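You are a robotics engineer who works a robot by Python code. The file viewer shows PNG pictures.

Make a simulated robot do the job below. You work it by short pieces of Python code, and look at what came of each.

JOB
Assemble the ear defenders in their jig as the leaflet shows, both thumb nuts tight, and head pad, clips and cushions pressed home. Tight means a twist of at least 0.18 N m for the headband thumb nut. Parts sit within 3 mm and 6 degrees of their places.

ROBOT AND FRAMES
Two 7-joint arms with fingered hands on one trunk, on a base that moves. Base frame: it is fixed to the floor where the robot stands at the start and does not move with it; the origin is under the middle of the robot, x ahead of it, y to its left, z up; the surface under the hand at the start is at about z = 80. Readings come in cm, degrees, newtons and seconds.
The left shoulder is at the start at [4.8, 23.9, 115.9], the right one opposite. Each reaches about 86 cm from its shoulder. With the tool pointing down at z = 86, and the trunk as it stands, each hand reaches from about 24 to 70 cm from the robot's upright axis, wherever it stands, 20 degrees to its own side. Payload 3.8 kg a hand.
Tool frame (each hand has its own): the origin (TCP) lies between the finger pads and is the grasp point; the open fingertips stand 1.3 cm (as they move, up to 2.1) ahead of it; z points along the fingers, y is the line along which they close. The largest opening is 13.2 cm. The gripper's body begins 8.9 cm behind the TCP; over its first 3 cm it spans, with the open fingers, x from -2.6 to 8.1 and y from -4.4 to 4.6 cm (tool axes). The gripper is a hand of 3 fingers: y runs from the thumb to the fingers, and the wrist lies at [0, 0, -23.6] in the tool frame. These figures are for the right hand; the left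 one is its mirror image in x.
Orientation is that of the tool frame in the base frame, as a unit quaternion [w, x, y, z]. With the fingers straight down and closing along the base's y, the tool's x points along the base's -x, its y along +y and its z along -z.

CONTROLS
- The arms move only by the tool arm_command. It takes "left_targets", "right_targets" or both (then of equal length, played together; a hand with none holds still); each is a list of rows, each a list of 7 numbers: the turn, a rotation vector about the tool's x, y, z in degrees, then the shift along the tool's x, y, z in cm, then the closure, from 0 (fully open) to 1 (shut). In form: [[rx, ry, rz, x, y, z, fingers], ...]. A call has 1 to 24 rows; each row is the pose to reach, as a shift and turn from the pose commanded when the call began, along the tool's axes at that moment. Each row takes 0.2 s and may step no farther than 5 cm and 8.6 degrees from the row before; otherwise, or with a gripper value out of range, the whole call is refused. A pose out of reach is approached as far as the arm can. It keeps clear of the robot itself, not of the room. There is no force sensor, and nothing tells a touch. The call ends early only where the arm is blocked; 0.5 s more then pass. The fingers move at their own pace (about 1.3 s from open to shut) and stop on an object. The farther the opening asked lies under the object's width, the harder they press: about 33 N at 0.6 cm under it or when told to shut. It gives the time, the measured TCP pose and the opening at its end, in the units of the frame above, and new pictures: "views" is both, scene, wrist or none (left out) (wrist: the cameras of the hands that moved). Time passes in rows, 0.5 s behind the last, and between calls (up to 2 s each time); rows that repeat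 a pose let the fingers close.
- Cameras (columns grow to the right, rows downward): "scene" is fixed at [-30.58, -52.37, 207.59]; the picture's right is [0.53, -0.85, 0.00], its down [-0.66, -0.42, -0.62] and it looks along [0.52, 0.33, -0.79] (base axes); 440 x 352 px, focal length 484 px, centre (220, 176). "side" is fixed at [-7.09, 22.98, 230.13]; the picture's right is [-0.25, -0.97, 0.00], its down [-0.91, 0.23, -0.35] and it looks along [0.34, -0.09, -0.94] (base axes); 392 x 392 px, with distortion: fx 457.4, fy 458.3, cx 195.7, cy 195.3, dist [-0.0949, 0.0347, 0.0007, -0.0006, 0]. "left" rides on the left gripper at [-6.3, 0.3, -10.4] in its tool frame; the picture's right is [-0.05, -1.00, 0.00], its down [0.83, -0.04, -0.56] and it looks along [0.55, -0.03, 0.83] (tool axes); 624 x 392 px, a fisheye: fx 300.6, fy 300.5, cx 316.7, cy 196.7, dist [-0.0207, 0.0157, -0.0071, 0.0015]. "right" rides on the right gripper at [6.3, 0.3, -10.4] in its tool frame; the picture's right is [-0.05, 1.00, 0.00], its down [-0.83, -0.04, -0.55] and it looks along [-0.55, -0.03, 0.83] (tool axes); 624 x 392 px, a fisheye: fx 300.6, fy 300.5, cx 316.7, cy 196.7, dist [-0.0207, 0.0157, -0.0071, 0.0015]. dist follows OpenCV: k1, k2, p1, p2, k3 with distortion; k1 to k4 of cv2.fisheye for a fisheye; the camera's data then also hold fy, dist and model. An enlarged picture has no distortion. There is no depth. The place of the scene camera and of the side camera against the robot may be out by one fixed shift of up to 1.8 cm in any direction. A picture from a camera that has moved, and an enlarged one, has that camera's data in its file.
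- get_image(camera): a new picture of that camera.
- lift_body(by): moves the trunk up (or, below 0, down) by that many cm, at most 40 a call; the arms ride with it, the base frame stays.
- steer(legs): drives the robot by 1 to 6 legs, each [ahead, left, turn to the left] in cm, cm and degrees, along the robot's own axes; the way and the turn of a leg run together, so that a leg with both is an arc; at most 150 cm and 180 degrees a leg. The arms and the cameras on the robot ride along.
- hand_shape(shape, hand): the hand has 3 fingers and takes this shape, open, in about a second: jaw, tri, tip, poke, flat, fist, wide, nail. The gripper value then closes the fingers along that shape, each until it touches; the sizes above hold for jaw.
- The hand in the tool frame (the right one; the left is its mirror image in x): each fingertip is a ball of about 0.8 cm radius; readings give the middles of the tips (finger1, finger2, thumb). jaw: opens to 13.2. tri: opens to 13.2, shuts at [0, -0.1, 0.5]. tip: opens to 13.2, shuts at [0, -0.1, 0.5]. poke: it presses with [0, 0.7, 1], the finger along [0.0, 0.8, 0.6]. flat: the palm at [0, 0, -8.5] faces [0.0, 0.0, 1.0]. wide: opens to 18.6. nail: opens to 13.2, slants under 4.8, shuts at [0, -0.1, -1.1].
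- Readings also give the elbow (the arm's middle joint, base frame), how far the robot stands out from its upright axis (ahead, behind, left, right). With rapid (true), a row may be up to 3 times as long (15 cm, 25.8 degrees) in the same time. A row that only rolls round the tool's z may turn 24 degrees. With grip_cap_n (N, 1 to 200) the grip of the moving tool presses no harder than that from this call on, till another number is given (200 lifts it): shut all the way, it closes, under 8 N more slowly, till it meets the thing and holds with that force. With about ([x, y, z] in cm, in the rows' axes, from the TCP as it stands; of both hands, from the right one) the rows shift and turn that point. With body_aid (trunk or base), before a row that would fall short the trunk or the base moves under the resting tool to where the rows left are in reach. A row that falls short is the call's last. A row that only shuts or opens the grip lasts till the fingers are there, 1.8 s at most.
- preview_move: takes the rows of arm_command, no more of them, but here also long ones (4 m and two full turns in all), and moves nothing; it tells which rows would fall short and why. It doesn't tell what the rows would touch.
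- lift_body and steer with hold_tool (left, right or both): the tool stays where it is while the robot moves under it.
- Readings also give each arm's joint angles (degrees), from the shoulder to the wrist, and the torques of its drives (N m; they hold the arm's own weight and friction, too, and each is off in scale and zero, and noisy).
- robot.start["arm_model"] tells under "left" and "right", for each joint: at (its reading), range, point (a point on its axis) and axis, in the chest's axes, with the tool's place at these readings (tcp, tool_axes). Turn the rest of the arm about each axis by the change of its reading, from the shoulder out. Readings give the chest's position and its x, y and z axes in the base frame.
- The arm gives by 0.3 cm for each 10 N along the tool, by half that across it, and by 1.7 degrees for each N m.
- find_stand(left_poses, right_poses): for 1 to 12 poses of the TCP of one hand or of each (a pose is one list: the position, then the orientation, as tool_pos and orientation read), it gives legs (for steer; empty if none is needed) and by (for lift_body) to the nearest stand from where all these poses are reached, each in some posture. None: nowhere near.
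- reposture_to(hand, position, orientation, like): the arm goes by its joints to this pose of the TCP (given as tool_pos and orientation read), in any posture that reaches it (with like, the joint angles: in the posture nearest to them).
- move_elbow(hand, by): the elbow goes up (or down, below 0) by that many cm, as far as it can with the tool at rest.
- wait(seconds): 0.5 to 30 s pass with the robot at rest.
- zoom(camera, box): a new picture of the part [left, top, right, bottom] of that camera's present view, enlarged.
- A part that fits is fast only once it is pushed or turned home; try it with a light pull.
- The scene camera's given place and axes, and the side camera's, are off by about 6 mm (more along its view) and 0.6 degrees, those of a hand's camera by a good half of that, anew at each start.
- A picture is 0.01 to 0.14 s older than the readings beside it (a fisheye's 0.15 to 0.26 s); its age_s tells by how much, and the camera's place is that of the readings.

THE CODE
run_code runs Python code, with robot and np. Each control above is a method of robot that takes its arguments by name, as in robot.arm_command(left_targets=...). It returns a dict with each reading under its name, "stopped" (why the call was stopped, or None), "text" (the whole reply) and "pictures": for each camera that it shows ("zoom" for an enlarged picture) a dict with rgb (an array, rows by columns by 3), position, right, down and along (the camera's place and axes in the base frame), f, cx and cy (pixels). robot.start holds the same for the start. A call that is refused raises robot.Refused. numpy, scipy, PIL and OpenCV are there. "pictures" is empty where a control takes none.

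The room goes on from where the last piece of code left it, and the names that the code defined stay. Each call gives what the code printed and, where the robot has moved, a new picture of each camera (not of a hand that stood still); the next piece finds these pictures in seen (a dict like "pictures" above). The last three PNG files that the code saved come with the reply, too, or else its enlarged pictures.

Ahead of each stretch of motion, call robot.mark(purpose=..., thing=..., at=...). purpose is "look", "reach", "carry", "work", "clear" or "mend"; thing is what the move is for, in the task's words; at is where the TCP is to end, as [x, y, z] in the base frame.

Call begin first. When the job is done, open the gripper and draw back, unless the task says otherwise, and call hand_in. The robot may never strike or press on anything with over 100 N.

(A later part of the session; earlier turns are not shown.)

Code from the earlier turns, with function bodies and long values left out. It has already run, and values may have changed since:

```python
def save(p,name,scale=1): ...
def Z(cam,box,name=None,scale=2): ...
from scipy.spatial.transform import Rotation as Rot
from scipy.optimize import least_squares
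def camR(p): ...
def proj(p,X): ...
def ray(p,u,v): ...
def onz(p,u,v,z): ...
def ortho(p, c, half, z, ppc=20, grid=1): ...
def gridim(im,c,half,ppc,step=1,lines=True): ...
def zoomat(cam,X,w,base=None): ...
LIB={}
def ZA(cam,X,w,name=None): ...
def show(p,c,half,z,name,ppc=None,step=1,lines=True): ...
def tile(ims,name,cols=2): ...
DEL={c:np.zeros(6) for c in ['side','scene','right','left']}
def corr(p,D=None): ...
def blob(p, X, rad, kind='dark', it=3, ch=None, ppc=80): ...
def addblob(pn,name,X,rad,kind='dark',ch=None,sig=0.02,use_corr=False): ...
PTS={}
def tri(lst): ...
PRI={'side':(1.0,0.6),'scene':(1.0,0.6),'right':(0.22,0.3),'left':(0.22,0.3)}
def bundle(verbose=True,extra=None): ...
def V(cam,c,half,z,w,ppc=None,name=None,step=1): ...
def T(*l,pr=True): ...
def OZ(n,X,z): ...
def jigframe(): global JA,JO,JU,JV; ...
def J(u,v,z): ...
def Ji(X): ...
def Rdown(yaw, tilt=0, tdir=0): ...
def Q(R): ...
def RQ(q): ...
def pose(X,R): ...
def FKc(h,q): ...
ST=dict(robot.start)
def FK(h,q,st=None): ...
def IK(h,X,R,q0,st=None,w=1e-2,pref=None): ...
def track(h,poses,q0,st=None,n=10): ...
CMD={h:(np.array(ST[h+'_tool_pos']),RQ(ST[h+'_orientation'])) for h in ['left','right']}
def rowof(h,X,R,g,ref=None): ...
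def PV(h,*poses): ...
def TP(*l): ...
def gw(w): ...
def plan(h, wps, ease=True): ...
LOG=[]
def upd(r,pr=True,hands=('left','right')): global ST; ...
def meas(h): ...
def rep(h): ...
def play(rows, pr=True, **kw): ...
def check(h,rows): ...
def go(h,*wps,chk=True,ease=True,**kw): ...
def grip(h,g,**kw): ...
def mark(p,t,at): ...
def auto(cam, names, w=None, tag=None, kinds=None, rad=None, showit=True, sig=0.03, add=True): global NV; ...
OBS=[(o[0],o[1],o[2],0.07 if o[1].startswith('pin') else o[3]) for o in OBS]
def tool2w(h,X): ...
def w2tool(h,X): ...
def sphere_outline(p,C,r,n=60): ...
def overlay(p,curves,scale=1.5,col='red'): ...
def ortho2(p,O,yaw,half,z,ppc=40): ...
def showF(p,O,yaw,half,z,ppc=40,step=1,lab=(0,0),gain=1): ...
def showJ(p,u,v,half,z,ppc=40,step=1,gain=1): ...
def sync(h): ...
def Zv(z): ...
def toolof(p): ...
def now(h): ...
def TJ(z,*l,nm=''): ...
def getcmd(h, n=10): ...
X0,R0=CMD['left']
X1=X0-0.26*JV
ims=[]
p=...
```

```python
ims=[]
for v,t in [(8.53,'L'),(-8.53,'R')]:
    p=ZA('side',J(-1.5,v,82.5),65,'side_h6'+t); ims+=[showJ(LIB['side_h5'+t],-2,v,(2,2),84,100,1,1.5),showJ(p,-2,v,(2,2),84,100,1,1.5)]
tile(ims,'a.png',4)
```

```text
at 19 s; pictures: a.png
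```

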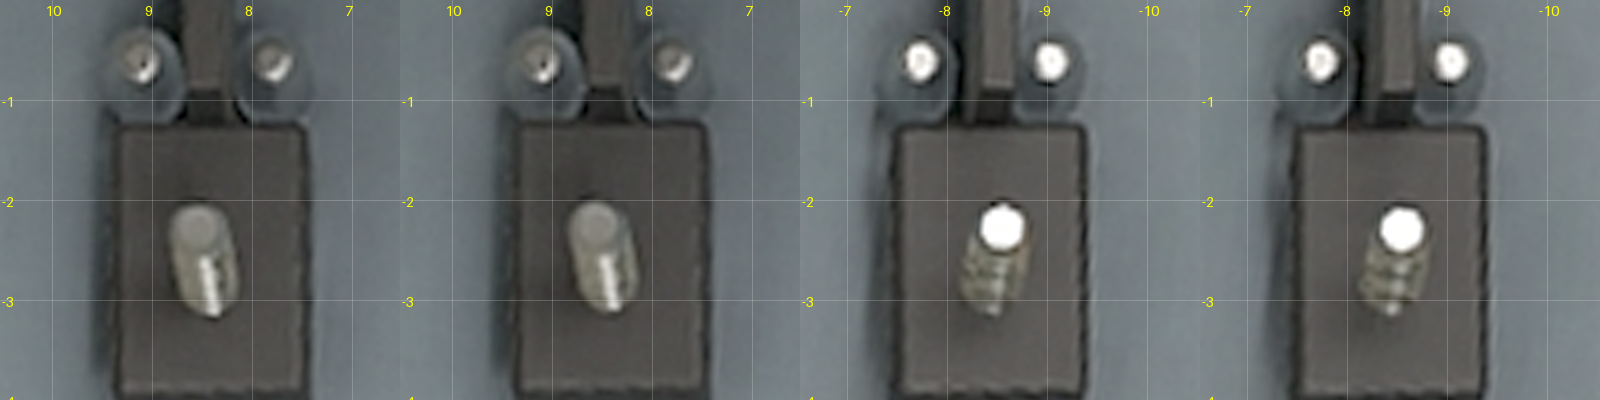

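```python
X0,R0=CMD['left']; X1=X0-0.08*JV
mark('work','head pad',[X1[0],X1[1],82.9])
play({'left':[(np.r_[X1[:2],z],R0,1.0) for z in [83.0,82.6,82.3,82.1]]})
ims=[]
for cam,w in [('side',65),('scene',73),('right',80),('left',200)]:
    p=ZA(cam,J(5.6,0,83),w,cam+'_p10'); ims.append(showJ(p,5.6,0,(2,5),83.5,75,1,1.5))
tile(ims,'a.png',2)
```

```text
t=20.5 left at [44.95 15.11 82.96] d=[-0.067  0.025  0.86 ] dR=[-0.086 -0.076 -0.307] w=1.83 elbow=[30.37, 40.94, 106.24] v=23.7
   q=[70.4, 50.4, -57.7, 105.5, -107.5, 92.4, 58.1] tq=[6.92, 3.58, 1.06, -0.04, -0.33, -0.79, -0.11]
   tips=[[-1.19, 1.6, 0.44], [1.16, 1.6, 0.48], [-0.04, -1.68, 0.3]]
at 21 s; pictures: scene, side, a.png
```

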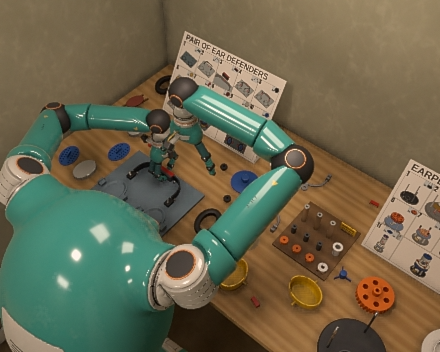

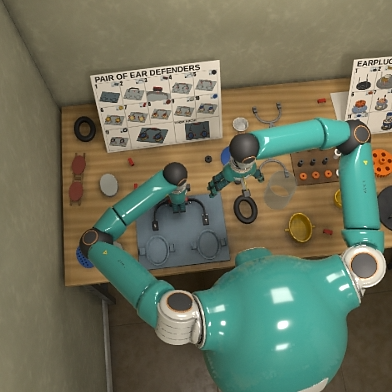

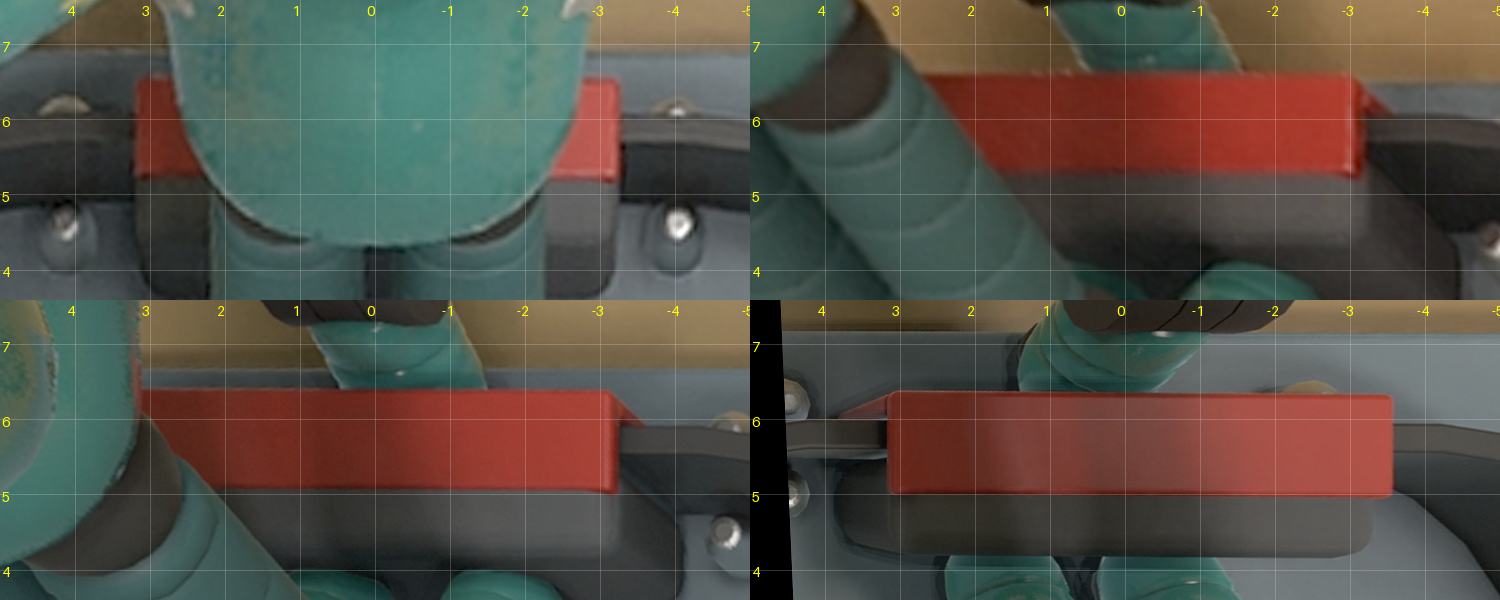

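```python
def force(h,tq0,st=None):
    st=st or ST; X,R,P,A=FK(h,st[h+'_joint angles'],st); Jv=np.cross(A,(X-P)/100); Jf=np.c_[Jv,A]
    dt=np.array(st[h+'_joint torques'])-np.array(tq0); s=np.array([.4,.4,.4,.4,.08,.08,.05])
    Aa=np.vstack([Jf/s[:,None],np.diag([0,0,0,5,5,1.])]); w=np.linalg.lstsq(Aa,np.r_[-dt/s,np.zeros(6)],rcond=None)[0]; return w
print('force',force('left',[12.8,5.02,6.74,1.21,0.12,-0.02,-0.2]))
X0,R0=CMD['left']
ZA('scene',J(5,-5,83),73,'sc_a'); ZA('left',J(5.6,4,83),90,'l_a')
mark('work','head pad',[X0[0],X0[1],83.4])
play({'left':[(np.r_[X0[:2],z],R0,1.0) for z in [82.9,83.4]]})
ZA('scene',J(5,-5,83),73,'sc_b'); ZA('left',J(5.6,4,83),90,'l_b')
tile([showJ(LIB[n],3,-5,(5,5),83.5,75,1,1.5) for n in ['sc_a','sc_b']]+[LIB[n]['rgb'] for n in ['l_a','l_b']],'a.png',2)
```

```text
force [-2.416  2.353 18.475 -0.04   0.14  -0.081]
t=21.3 left at [45.11 15.09 83.31] d=[ 0.093  0.005 -0.09 ] dR=[-0.162  0.011 -0.145] w=1.77 elbow=[30.56, 41.06, 106.28] v=23.9
   q=[70.8, 50.8, -57.4, 106.0, -106.9, 93.0, 58.5] tq=[12.7, 6.08, 6.94, 1.99, -0.04, -0.16, -0.12]
   tips=[[-1.24, 1.6, 0.48], [1.16, 1.6, 0.48], [-0.04, -1.68, 0.3]]
at 21 s; pictures: scene, left, side, a.png
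```

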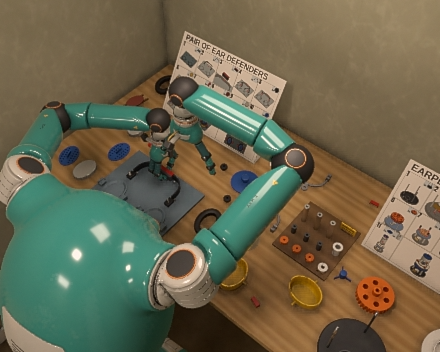

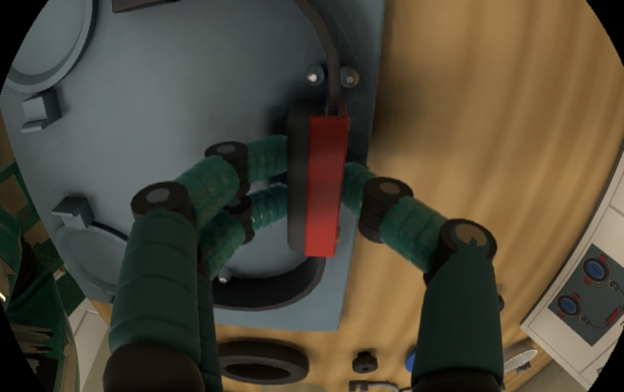

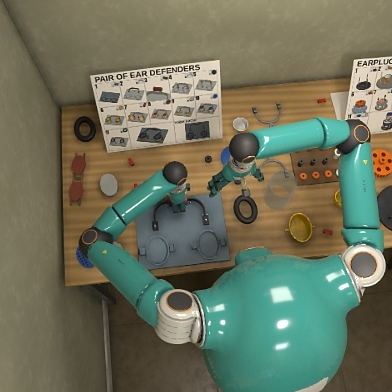

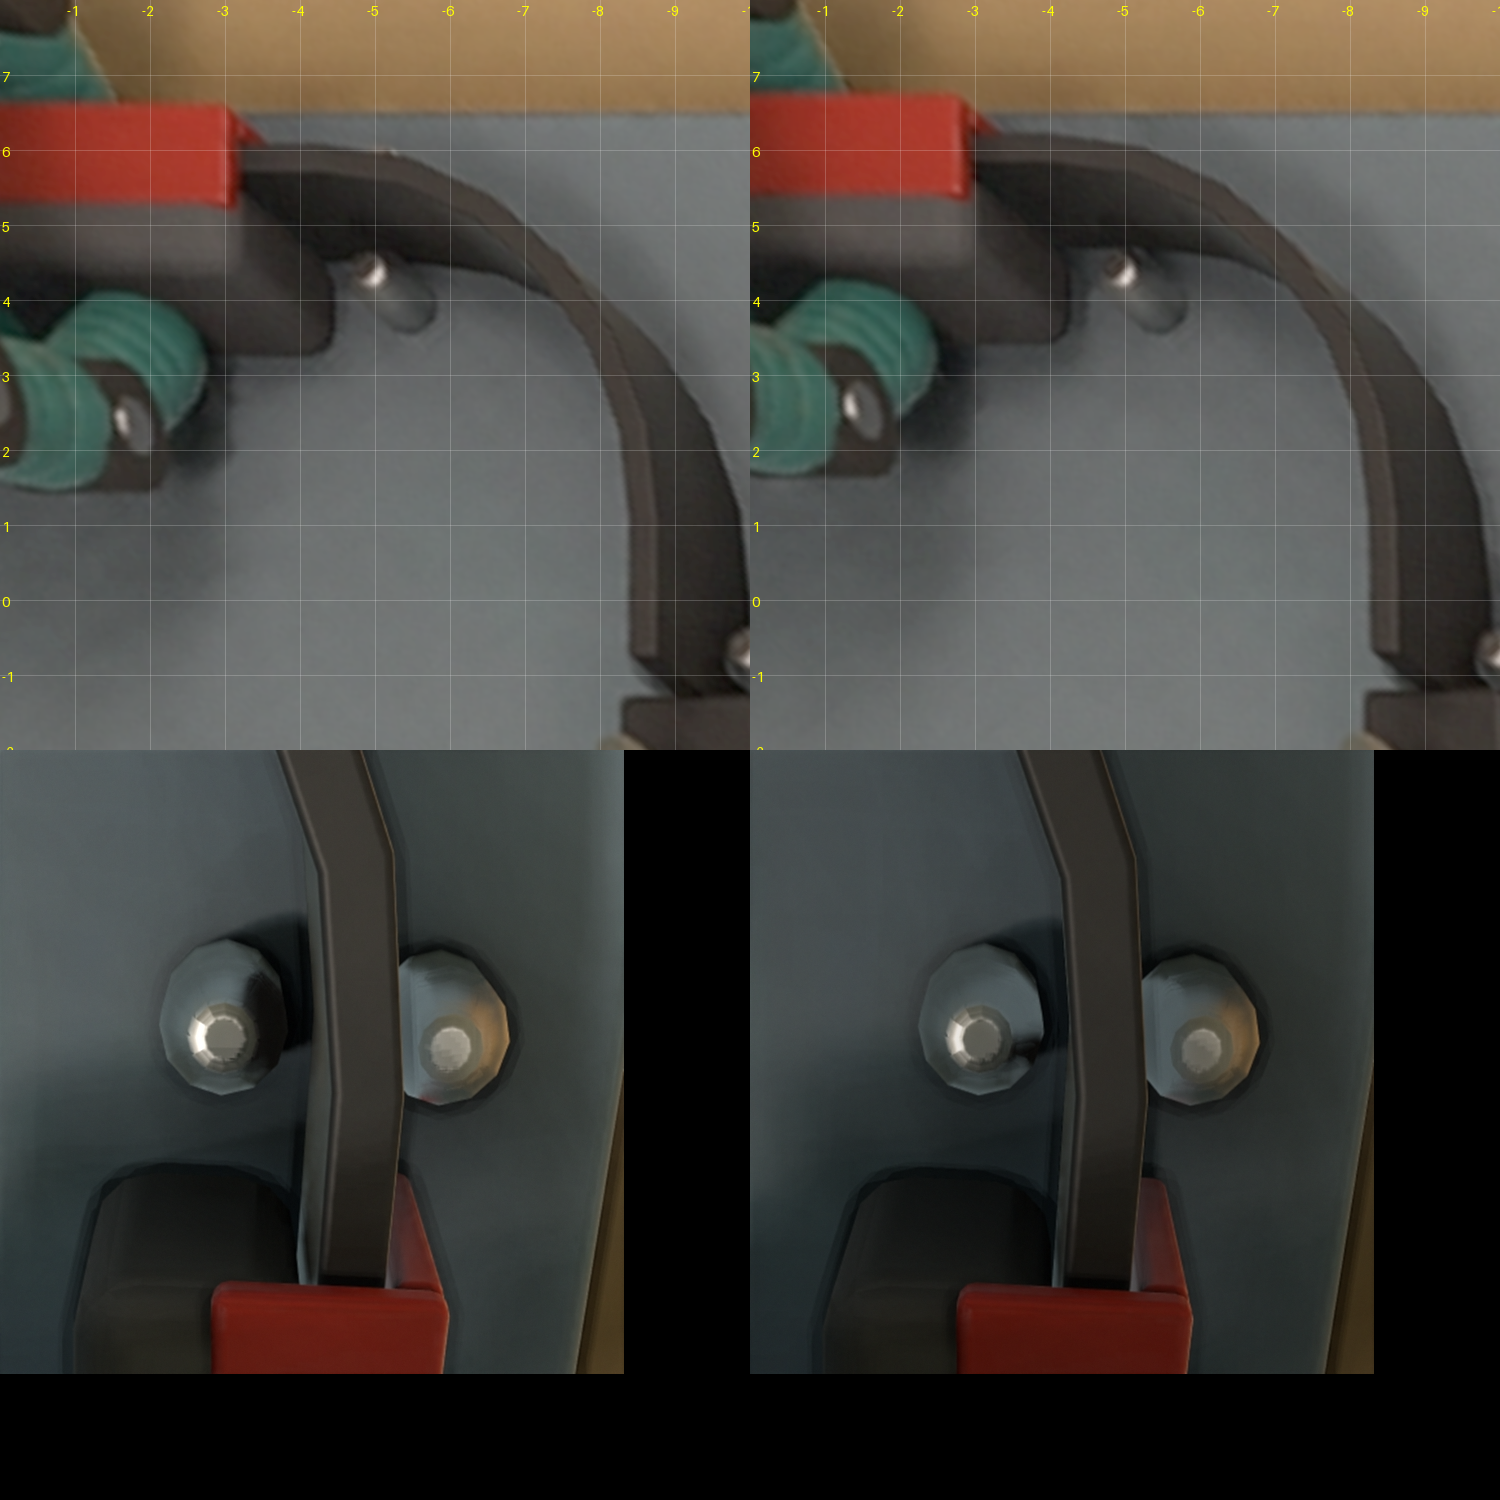

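```python
def shifted(dx,dy):
    s=dict(ST); s['chest position']=list(np.array(ST['chest position'])+[dx,dy,0]); return s
YA=np.array([46.65,-20.0,0]); YB=np.array([73.5,-26.2,0])
print(robot.find_stand(right_poses=[pose(YB+Zv(82),Rdown(-3))])['text'])
print(robot.find_stand(left_poses=[pose(YA+Zv(82),Rdown(-8,6,172))])['text'])
print(robot.find_stand(right_poses=[pose(YB+Zv(82),Rdown(-3))],left_poses=[pose(YA+Zv(82),Rdown(-8,6,172))])['text'])
qL=np.array(ST['left_joint angles']); qR=np.array(ST['right_joint angles'])
for d in [(8,0),(8,-5)]:
    s=shifted(*d); print('base',d)
    q=track('right',[(YB+Zv(88),Rdown(-3,5,0)),(YB+Zv(82),Rdown(-3,5,0)),([58,-38,100],Rdown(80))],qR,s)
    q2=track('left',[([52,5,100],Rdown(30)),(YA+Zv(100),Rdown(-8,6,172)),(YA+Zv(82),Rdown(-8,6,172)),([52,0,100],Rdown(-8,6,172))],qL,s)
    s=shifted(0,d[1])
    track('left',[(J(-10.2,8.53,88),Rdown(-8,6,172))],q2,s)
    track('right',[([45,-10,100],Rdown(130)),(J(-10.2,-8.53,88),Rdown(172.4,5,175))],q,s)
    q=track('right',[([58,-38,100],Rdown(0)),([45,-10,100],Rdown(-100)),(J(-10.2,-8.53,88),Rdown(172.4,5,175))],qR,s)
```

```text
legs: [[15.0, 0.0, 0.0], [0.0, 0.0, 15.0]]
by: 0.0
legs: [[7.5, -15.0, 0.0]]
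by: 0.0
legs: [[15.0, 0.0, 0.0]]
by: 0.0
base (8, 0)
[ 73.5 -26.2  88. ] q [ 91.  45. -72.  50.  87. -81. -63.] err 0.00 elbow [ 43.1 -35.4 114.1] v -50.2
[ 73.5 -26.2  82. ] q [ 87.  42. -73.  45.  85. -75. -65.] err 0.00 elbow [ 43.1 -34.1 111. ] v -49.0
[ 58. -38. 100.] q [  89.   82.  -65.   91.   99.  -93. -140.] err 0.00 elbow [ 30.8 -50.2 121.4] v -66.6
[ 52.   5. 100.] q [ 93.  40. -54. 102. -91. 107.  20.] err 0.00 elbow [ 44.1  32.5 115.1] v 17.2
[ 46.65 -20.   100.  ] q [111.  -1. -59.  58. -91. 103. -16.] err 0.00 elbow [ 41.5   8.  118. ] v -7.4
[ 46.65 -20.    82.  ] q [  95.   -6.  -71.   54. -101.   88.  -20.] err 0.00 elbow [ 40.1   8.  108.3] v -7.6
[ 52.   0. 100.] q [ 98.  32. -58.  89. -87. 107. -19.] err 0.00 elbow [ 45.2  27.1 116.2] v 12.0
[30.631 25.568 88.   ] q [ 62.  80. -52. 136. -92.  89. -28.] err 0.00 elbow [ 20.3  52.2 113.7] v 33.6
[ 45. -10. 100.] q [ 100.   53.  -66.  104.   97.  -96. -146.] err 0.00 elbow [ 34.  -37.6 120.2] v -53.6
[28.387  8.657 88.   ] q [  97.   19.  -76.  108.   86.  -87. -154.] err 0.00 elbow [ 37.  -20.7 112.3] v -36.5
[ 58. -38. 100.] q [ 94.  68. -66.  66.  93. -97. -71.] err 0.00 elbow [ 29.1 -45.  120. ] v -61.6
[ 45. -10. 100.] q [102.  53. -68. 104.  98. -94.  84.] err 0.00 elbow [ 33.9 -37.7 121.1] v -53.7
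[28.387  8.657 88.   ] q [ 151.    7. -126.  107.  150.  -30.  172.] err 0.00 elbow [ 26.6  -7.8 136.4] v -25.0
base (8, -5)
[ 73.5 -26.2  88. ] q [ 93.  41. -73.  50.  86. -81. -58.] err 0.00 elbow [ 44.  -37.8 114.1] v -52.5
[ 73.5 -26.2  82. ] q [ 89.  37. -74.  45.  85. -75. -60.] err 0.00 elbow [ 43.9 -36.5 111. ] v -51.3
[ 58. -38. 100.] q [  92.   78.  -66.   94.   98.  -94. -132.] err 0.00 elbow [ 32.8 -53.9 121.3] v -69.9
[ 52.   5. 100.] q [ 90.  48. -52. 106. -89. 107.  17.] err 0.00 elbow [ 42.5  32.  115. ] v 16.5
[ 46.65 -20.   100.  ] q [106.   8. -59.  73. -90. 105. -11.] err 0.00 elbow [ 43.8   8.3 116.9] v -6.8
[ 46.65 -20.    82.  ] q [  91.    4.  -72.   70. -102.   90.  -16.] err 0.00 elbow [ 42.4   8.7 107.2] v -6.6
[ 52.   0. 100.] q [ 95.  39. -56.  96. -85. 107. -21.] err 0.00 elbow [ 44.4  26.8 116. ] v 11.6
[30.631 25.568 88.   ] q [ 58.  90. -51. 134. -90.  83. -38.] err 0.00 elbow [ 16.1  49.2 117.1] v 30.0
[ 45. -10. 100.] q [ 103.   45.  -67.  100.   96.  -96. -142.] err 0.00 elbow [ 35.8 -38.2 120.3] v -54.1
[28.387  8.657 88.   ] q [ 100.   11.  -77.   98.   87.  -86. -156.] err 0.00 elbow [ 36.2 -20.8 112.8] v -36.7
[ 58. -38. 100.] q [ 95.  65. -66.  70.  93. -97. -63.] err 0.00 elbow [ 30.3 -48.6 120. ] v -65.0
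[ 45. -10. 100.] q [104.  45. -69. 100.  98. -94.  87.] err 0.00 elbow [ 35.6 -38.3 121.1] v -54.1
[28.387  8.657 88.   ] q [ 150.    2. -123.   97.  154.  -36.  172.] err 0.00 elbow [ 25.9 -10.1 134.6] v -27.4
at 21 s; pictures: scene, side
```

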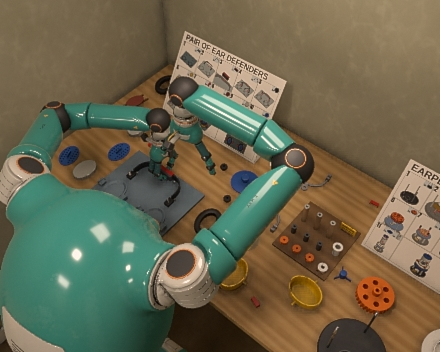

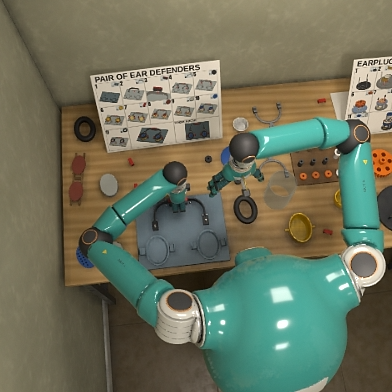

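```python
X0,R0=CMD['left']
mark('clear','head pad',[46,20,100])
rows=[(np.r_[X0[:2],82.95],R0,1.0),(np.r_[X0[:2],82.95],R0,gw(5))]
play({'left':rows},pr=False)
go('left',(np.r_[X0[:2],88],None,gw(8),3,2),([44,18,100],Rdown(45),gw(12.2)))
def steer(legs,**kw):
    old=np.array(ST['robot x, y, heading']); r=robot.steer(legs=legs,**kw); LOG.append(r['text']); upd(r,False); print(r.get('stopped'),old,ST['robot x, y, heading'],ST['chest position'])
    for h in ['left','right']:
        CMD[h]=meas(h); CMD[h]=getcmd(h); rep(h)
    return r
mark('reach','yokes',YB+Zv(82))
r=steer([[8,-4,0]])
```

```text
8 rows; every row is in reach
t=25.1 left at [43.82 18.   99.77] d=[-0.18  0.   -0.23] dR=[ 0.044 -0.106 -0.078] w=12.02 elbow=[30.39, 44.02, 117.73] v=26.8
   q=[88.6, 63.2, -54.7, 111.4, -84.9, 100.8, 23.1] tq=[12.64, 4.63, 6.75, -0.43, 0.0, 0.08, -0.1]
   tips=[[-1.16, 6.88, 0.41], [1.24, 6.88, 0.56], [-0.02, -6.99, 0.41]]
None [0.22 0.05 0.1 ] [7.98, -3.74, 0.3] [8.83, -4.13, 115.77]
10 previews; dX [ 0.058  0.018 -0.062] dR [ 0.017  0.024 -0.031] tips [-0.016  0.03   0.077 -0.02   0.033 -0.067  0.012 -0.023 -0.01 ] rms 0.8643182979571634
t=26.8 left at [52.04 13.97 99.9 ] d=[-0.058 -0.018  0.062] dR=[-0.017 -0.024  0.031] w=12.02 elbow=[38.2, 39.8, 117.37] v=23.6
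   q=[88.6, 63.2, -54.7, 111.4, -84.9, 100.8, 23.2] tq=[12.81, 5.03, 6.57, -0.45, 0.03, -0.03, -0.15]
   tips=[[-1.16, 6.88, 0.41], [1.24, 6.88, 0.56], [-0.02, -6.99, 0.41]]
10 previews; dX [ 0.045 -0.075  0.08 ] dR [ 0.024 -0.018  0.127] tips [ 0.047 -0.03   0.009  0.005  0.069 -0.068 -0.024 -0.032  0.059] rms 0.8868772092343646
t=26.8 right at [ 45.31  -4.78 107.57] d=[-0.045  0.075 -0.08 ] dR=[-0.024  0.018 -0.127] w=13.15 elbow=[44.08, -34.27, 125.31] v=-49.0
   q=[112.2, 41.7, -62.7, 107.3, 107.0, -99.8, 2.9] tq=[16.03, 5.06, 4.08, -0.87, 0.1, 0.05, -0.05]
   tips=[[1.16, 7.45, 0.53], [-1.2, 7.34, 0.6], [0.0, -7.46, 0.36]]
at 27 s; pictures: scene, right, left, side
```

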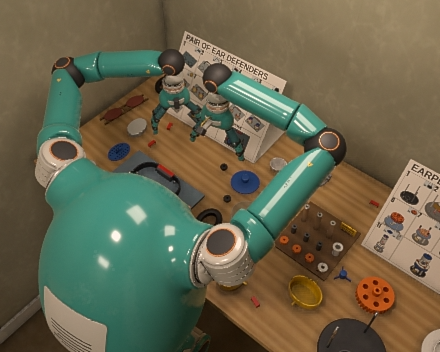

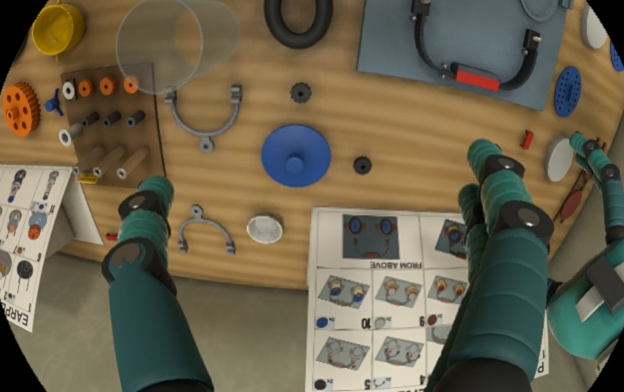

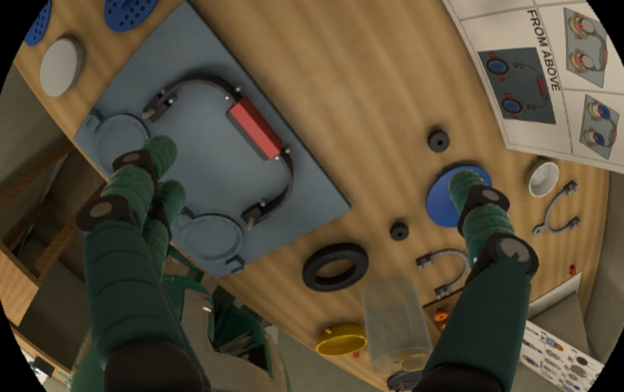

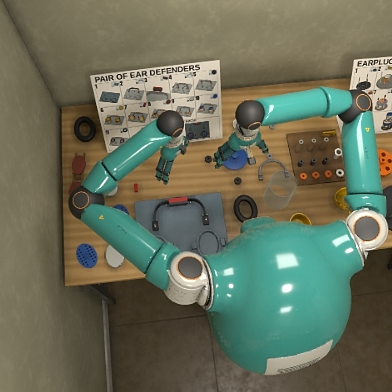

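```python
SIDEPINS={o[1]:o[2] for o in OBS if o[0]=='side_pins'}
OBS=[o for o in OBS if not o[1].startswith('pin')]
for nm,l in {'pin5':[('side_h3L',-0.15,7.83),('scene_h3L',-0.17,7.65),('right_h3L',-0.05,7.68)],'pin7':[('side_h3R',-0.12,-9.15),('scene_h3R',-0.17,-9.33),('right_h3R',-0.07,-9.24)]}.items():
    for pn,u,v in l: OBS.append((pn,nm,proj(corr(LIB[pn]),J(u,v,82.5)),0.04))
PTS['eyeA']=np.array([54.5,-21.13,80.5]); PTS['eyeB']=np.array([65.76,-25.8,80.5])
import inspect
src=inspect.getsource(bundle) if False else None
def bundle(verbose=True):
    names=sorted({o[1] for o in OBS}); names=[n for n in names if sum(o[1]==n for o in OBS)>1]
    obs=[o for o in OBS if o[1] in names]; cams=list(DEL)
    X0=np.array([tri([(corr(LIB[o[0]]),o[2]) for o in obs if o[1]==n]) for n in names])
    rc=np.array([camR(LIB[o[0]]).T@ray(LIB[o[0]],*o[2]) for o in obs]); Rs=np.array([camR(LIB[o[0]]) for o in obs]); Ps=np.array([LIB[o[0]]['position'] for o in obs])
    ci=np.array([cams.index(LIB[o[0]]['cam']) for o in obs]); pi=np.array([names.index(o[1]) for o in obs]); sg=np.array([o[3] for o in obs])
    keys=[pkey(LIB[o[0]]) for o in obs]
    uk=sorted({k for k in keys if k}); ki=np.array([uk.index(k) if k else len(uk) for k in keys])
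    def res(x):
        D=x[:24].reshape(4,6); X=x[24:24+3*len(names)].reshape(-1,3); E=np.vstack([x[24+3*len(names):].reshape(-1,6),np.zeros(6)])
        Dd=D[ci]+E[ki]
        dR=Rot.from_rotvec(np.radians(Dd[:,3:])).apply(rc); w=np.einsum('nij,nj->ni',Rs,dR); P=Ps+np.einsum('nij,nj->ni',Rs,Dd[:,:3])
        e=np.cross(X[pi]-P,w)/sg[:,None]
        pr=np.concatenate([np.r_[D[k,:3]/PRI[c][0],D[k,3:]/PRI[c][1]] for k,c in enumerate(cams)])
        return np.concatenate([e.ravel(),pr,(E[:-1]/ESIG).ravel()])
    x0=np.r_[np.concatenate([DEL[c] for c in cams]),X0.ravel(),np.zeros(6*len(uk))]
    s=least_squares(res,x0,loss='soft_l1',f_scale=2.5)
    sd=np.sqrt(np.diag(np.linalg.inv(s.jac.T@s.jac)))
    for k,c in enumerate(cams):
        DEL[c]=s.x[6*k:6*k+6]
        if verbose: print(c,DEL[c],'+-',sd[6*k:6*k+6])
    for k,n in enumerate(names): PTS[n]=s.x[24+3*k:27+3*k]
    for k,key in enumerate(uk):
        EST[key]=s.x[24+3*len(names)+6*k:][:6]
        if verbose>1: print(key,EST[key])
    e=np.linalg.norm(s.fun[:3*len(obs)].reshape(-1,3),axis=1)*sg
    if verbose: print('rms %.3f'%np.sqrt((e**2).mean()),'worst',[(obs[i][0],obs[i][1],round(float(e[i]),3)) for i in np.argsort(-e)[:3]],'sd pin5',sd[24+3*names.index('pin5'):][:3])
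    for n,uv in SIDEPINS.items():
        PTS[n+'s']=onz(corr(LIB['side_pins']),*uv,(PTS['pin5'][2]+PTS['pin7'][2])/2-0.03)
    jigframe()
ESIG=np.array([.1,.1,.1,.1,.1,.1]); EST={}
def pkey(p): return (p['cam'],)+tuple(float(v) for v in np.round(p['position'],2)) if p['cam'] in('left','right') else None
def corr(p,useE=True):
    d=DEL[p['cam']]+(EST.get(pkey(p),0) if useE else 0)
    R=camR(p); q=dict(p); q['position']=p['position']+R@d[:3]
    R2=R@Rot.from_rotvec(np.radians(d[3:])).as_matrix()
    q['right'],q['down'],q['along']=R2.T; return q
def jigframe():
    global JO,JA,JU,JV
    a=(PTS['pin4s']+PTS['pin5s'])/2; b=(PTS['pin6s']+PTS['pin7s'])/2
    JO=(a+b)/2; JO[2]=0; JV=(a-b); JV[2]=0; JV/=np.linalg.norm(JV); JU=np.array([JV[1],-JV[0],0]); JA=np.degrees(np.arctan2(JU[1],JU[0]))
ims=auto('right',['n1','n2'])+auto('right',['o1','o2'])+auto('right',['g1_0','g1_1','g1_3','g1_5'])+auto('left',['n1','n2'])+auto('left',['g1_2','g1_3','g1_5'])+auto('side',['n2'])
tile(ims,'a.png',7)
ims=[]
for nm,c in [('A',[50,-20.5]),('B',[70,-26])]:
    for cam,w in [('side',65),('scene',73),('right',100)]:
        p=ZA(cam,c+[81],w,cam+'_y2'+nm); ims.append(show(corr(p),c,[6.5,6.5],81.8,None,ppc=45))
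tile(ims,'b.png',3)
```

```text
n1 [0.013 0.008]; n2 [-0.022 -0.045]; 
o1 [-0.023 -0.144]; o2 [-0.008 -0.137]; 
g1_0 [-0.071  0.107]; g1_1 [-0.071  0.099]; g1_3 [-0.091  0.088]; g1_5 [-0.085  0.087]; 
n1 [-0.19  -0.031]; n2 [-0.24  -0.049]; 
g1_2 [-0.274  0.176]; g1_3 [-0.274  0.165]; g1_5 [-0.272  0.164]; 
n2 [ 0.015 -0.01 ];
at 27 s; pictures: a.png, b.png
```

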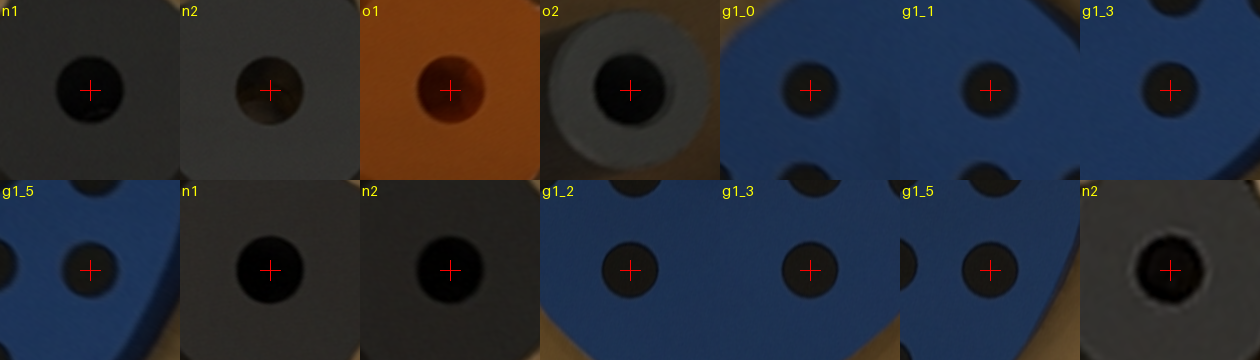

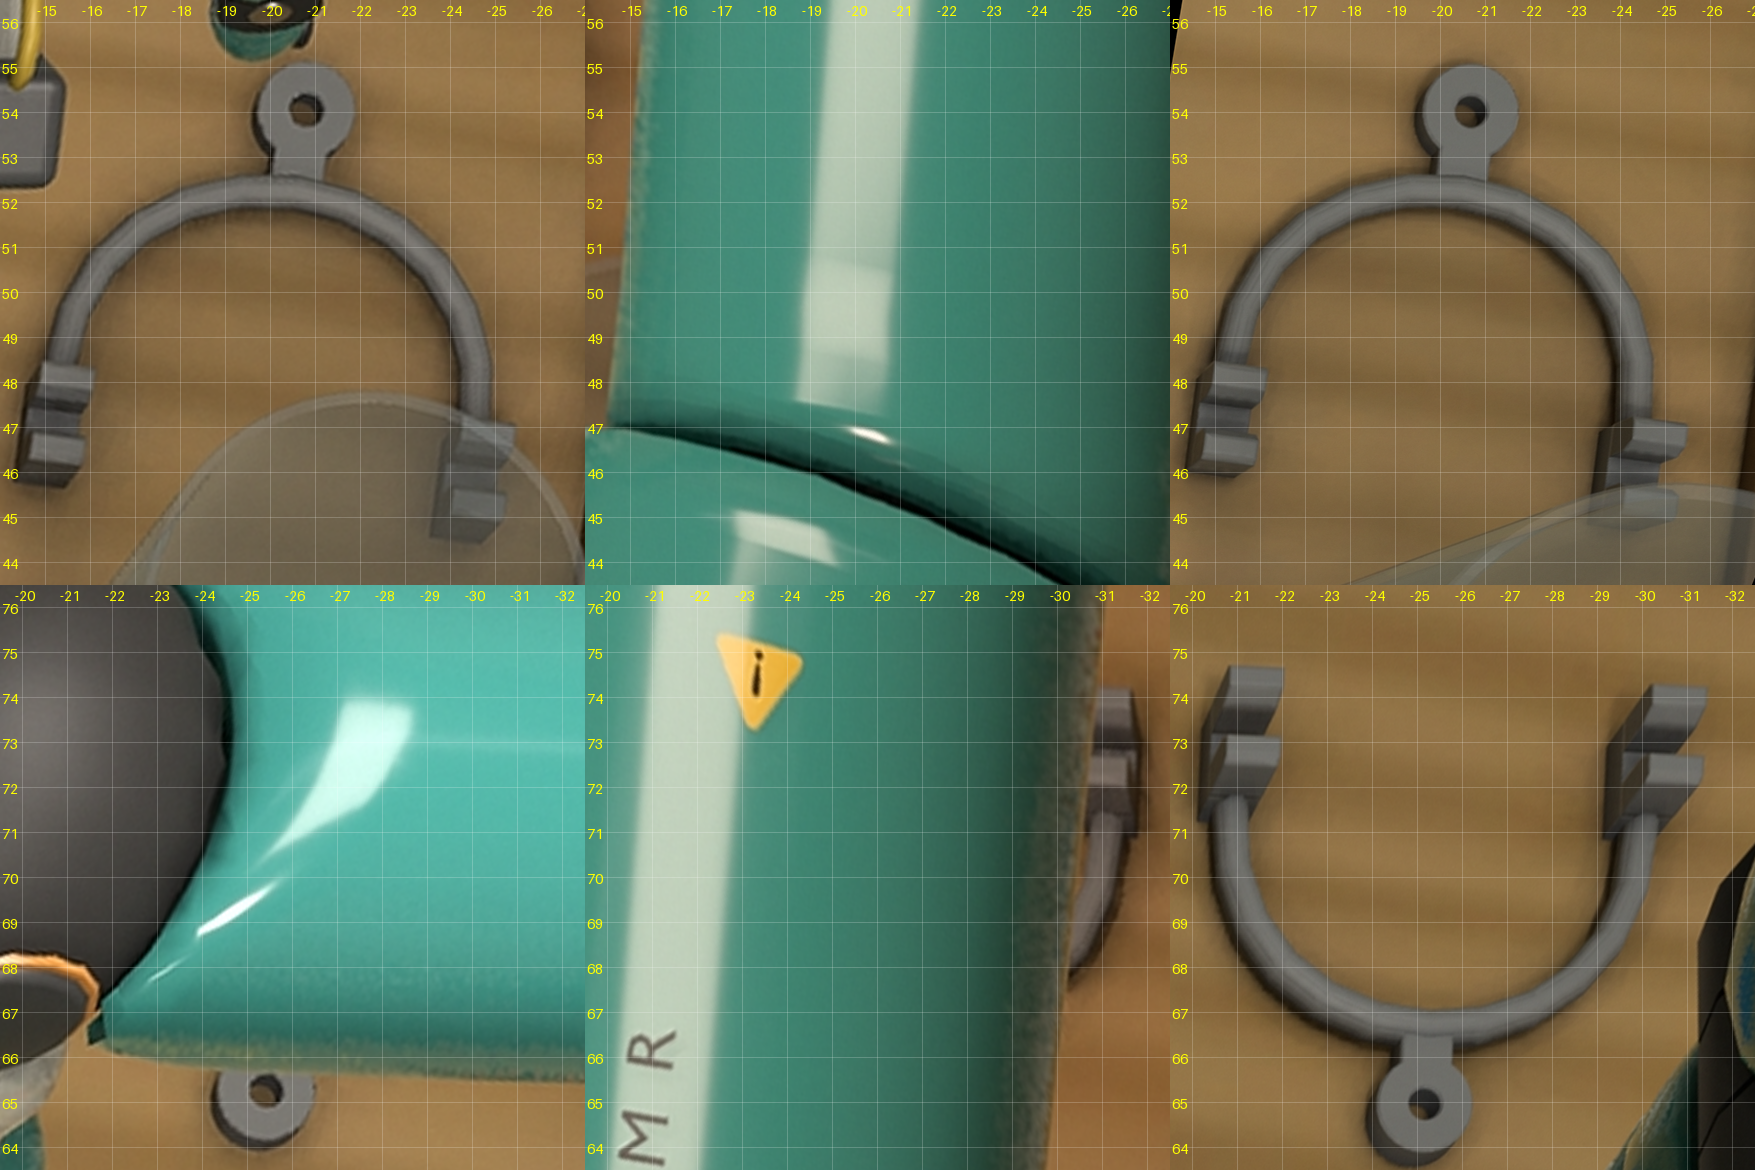

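```python
def ob(name,z,*l,sig=0.04):
    for pn,x,y in l: OBS.append((pn,name,proj(corr(LIB[pn]),np.array([x,y,z],float)),sig))
ob('eyeA',81.8,('side_y2A',54.07,-20.8),('right_y2A',54.03,-20.68)); ob('eyeA',80.5,('right_yokeA',54.5,-21.13))
ob('eyeB',81.8,('side_y2B',65.25,-25.4),('right_y2B',64.97,-25.15)); ob('eyeB',80.5,('right_yokeB',65.76,-25.78),('scene_yokeB',65.76,-25.87))
# outer top corners of the prongs
ob('fA1',81.8,('side_y2A',48.35,-16.07),('right_y2A',48.3,-16.17)); ob('fA2',81.8,('side_y2A',47.0,-25.45),('right_y2A',47.0,-25.5))
ob('fB1',81.8,('right_y2B',74.65,-22.03)); ob('fB1',80.5,('side_yokeB',75.45,-22.45),('right_yokeB',75.93,-22.65))
ob('fB2',81.8,('right_y2B',74.22,-31.42)); ob('fB2',80.5,('side_yokeB',74.97,-31.95),('right_yokeB',75.48,-32.33),('scene_yokeB',75.2,-31.42))
bundle(2)
for n in ['eyeA','fA1','fA2','eyeB','fB1','fB2','n1','n2','pin5','pin7','g1_0','g2_0','studL']: print(n,PTS[n])
print(JO,JA)
ZA('right',[39,-18.3,93],130,'r_tube'); ZA('side',[39,-18.3,90],65,'s_tube');ZA('left',[39,-18.3,90],130,'l_tube')
tile([show(corr(LIB[n]),[39,-18.3],7,93.4,None,ppc=40) for n in ['r_tube','s_tube','l_tube']],'a.png',3)
```

```text
side [ 0.239 -0.095  0.428 -0.189  0.133 -0.07 ] +- [0.441 0.492 0.457 0.187 0.164 0.164]
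scene [ 0.155 -0.233  0.52  -0.052  0.366 -0.041] +- [0.429 0.474 0.523 0.181 0.142 0.17 ]
right [-0.016 -0.148 -0.061 -0.033  0.066 -0.247] +- [0.166 0.164 0.163 0.172 0.143 0.172]
left [-0.088 -0.106 -0.144 -0.056  0.021  0.251] +- [0.132 0.144 0.167 0.19  0.198 0.157]
('left', 49.56, 42.96, 110.72) [-0.034  0.036 -0.051 -0.016 -0.02  -0.006]
('left', 56.16, 18.62, 110.34) [ 0.093 -0.099  0.041  0.027  0.055  0.028]
('left', 63.62, 18.78, 99.12) [-0.075  0.035 -0.019 -0.017 -0.032  0.005]
('right', 30.78, -0.62, 117.88) [ 0.005 -0.032 -0.005  0.02   0.01  -0.027]
('right', 30.79, -0.63, 117.87) [-0.021 -0.026 -0.09  -0.076  0.014 -0.034]
('right', 38.99, -4.71, 117.92) [ 0.013  0.028  0.081  0.05  -0.016  0.034]
rms 0.009 worst [('scene_yokeB', 'eyeB', 0.035), ('side_y2A', 'eyeA', 0.028), ('side_y2B', 'eyeB', 0.024)] sd pin5 [0.137 0.136 0.235]
eyeA [ 54.602 -21.189  80.38 ]
fA1 [ 48.175 -15.929  82.218]
fA2 [ 47.    -25.432  81.713]
eyeB [ 65.853 -25.806  80.448]
fB1 [ 74.923 -22.132  81.406]
fB2 [ 74.403 -31.542  81.478]
n1 [58.451  0.754 81.764]
n2 [47.832 -7.074 81.79 ]
pin5 [40.584 23.603 82.258]
pin7 [38.342  6.735 82.259]
g1_0 [48.616 36.729 80.334]
g2_0 [37.501 51.131 80.355]
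studL [56.092 22.228 82.985]
[39.54  15.815  0.   ] -7.437096320930147
at 27 s; pictures: a.png
```

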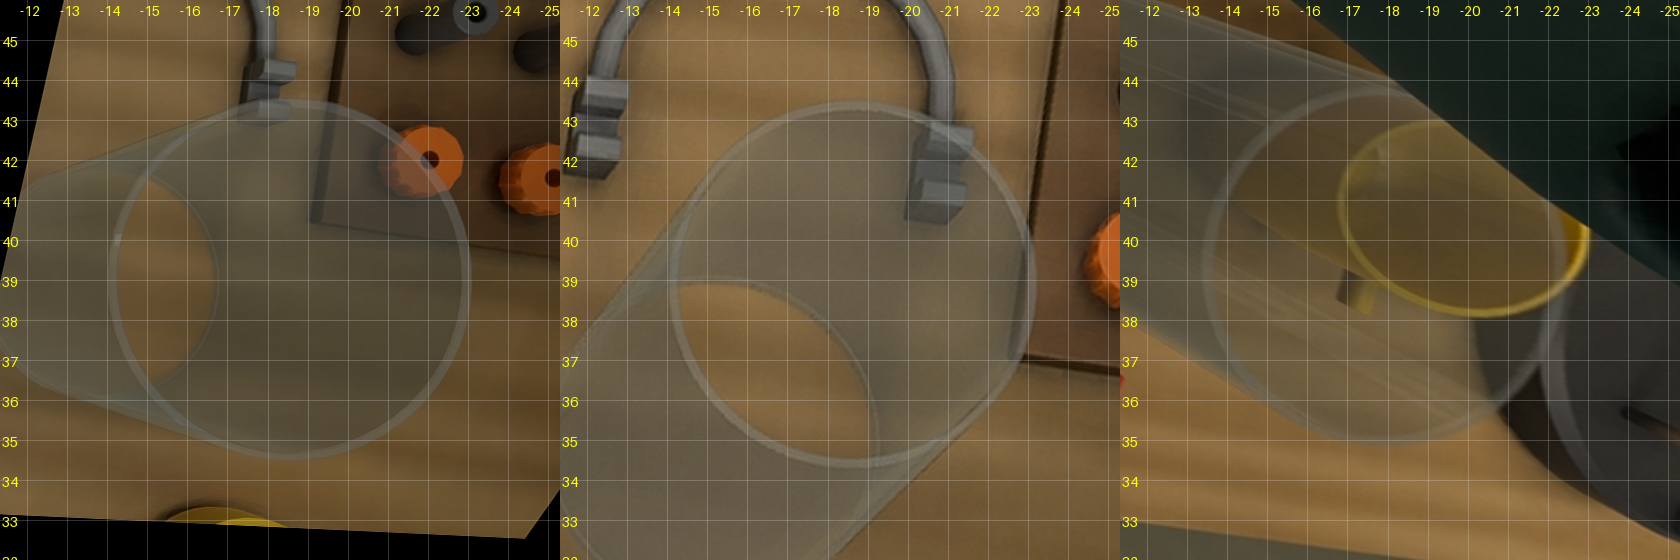

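```python
YB=np.array([73.59,-26.21,0]); RB=Rdown(-3.0); YA=np.array([46.85,-20.08,0])
mark('reach','yoke',YB+Zv(81.6))
go('right',(YB+[-1,0,91],RB,gw(12.4),None,3),(YB+Zv(85),RB,None,2.5))
p=ZA('right',YB+[-3,0,81],392,'r_yB'); 
showF(p,YB,-3,(9.5,8),81.45,55,1,(0,0),1.3).save('a.png')
```

```text
12 rows; every row is in reach
t=29.5 right at [ 73.71 -26.69  84.87] d=[ 0.12 -0.48 -0.13] dR=[ 0.112 -0.118  0.25 ] w=12.35 elbow=[44.78, -33.75, 112.09] v=-48.5
   q=[90.8, 34.4, -69.7, 35.6, 85.3, -83.3, -67.5] tq=[19.72, 6.62, 2.31, 1.0, 0.14, 0.14, -0.04]
   tips=[[1.19, 7.04, 0.46], [-1.17, 7.01, 0.46], [-0.03, -7.07, 0.37]]
at 30 s; pictures: scene, right, side, a.png
```

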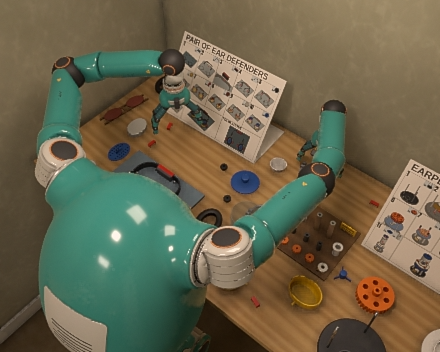

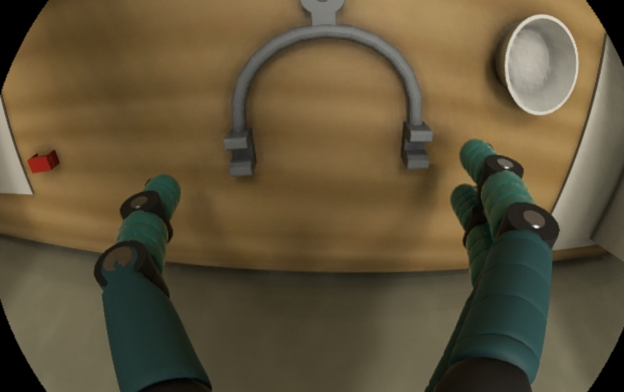

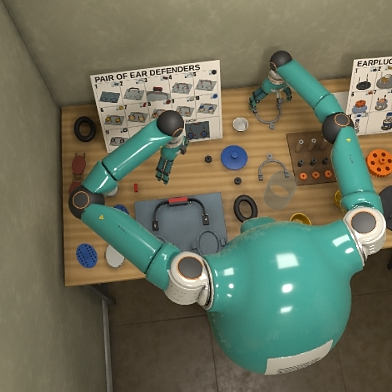

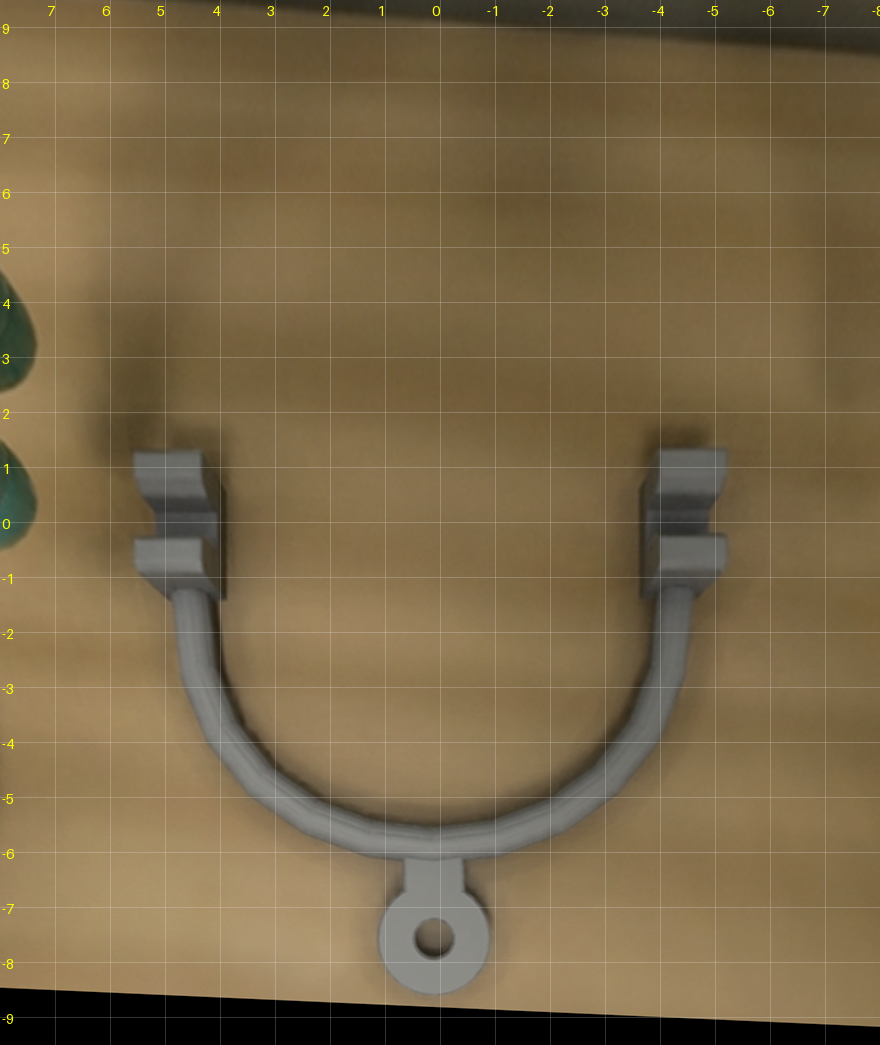

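```python
c=getcmd('right'); print(c[0], now('right')[0], FK('right',ST['right_joint angles'])[0], ST['robot x, y, heading'],ST['chest position'],ST['chest axes'])
p=LIB['r_yB']; q=corr(p); Xc,Rc=toolof(p)
tips=[Xc+Rc.apply(t) for t in ST['right_fingertips']]
pz=[ZA('right',t,80) for t in (tips[2],(tips[0]+tips[1])/2)]
tile([overlay(corr(z),[sphere_outline(corr(z),t,r) for t,r in zip(tips,[.8,.8,.9])],1.2) for z in pz],'a.png')
```

```text
10 previews; dX [-0.008 -0.001 -0.085] dR [ 0.02   0.04  -0.002] tips [ 0.01  -0.041  0.003 -0.029 -0.009  0.003  0.017 -0.023 -0.006] rms 0.800217095904755
[ 73.582 -26.211  84.915] [ 73.778 -26.591  85.084] [ 73.626 -26.604  84.945] [8.0, -3.75, 0.3] [8.82, -4.12, 115.85] [[0.9685, 0.0033, -0.2489], [-0.0034, 1.0, 0.0], [0.2489, 0.0008, 0.9685]]
at 30 s; pictures: scene, side, a.png
```

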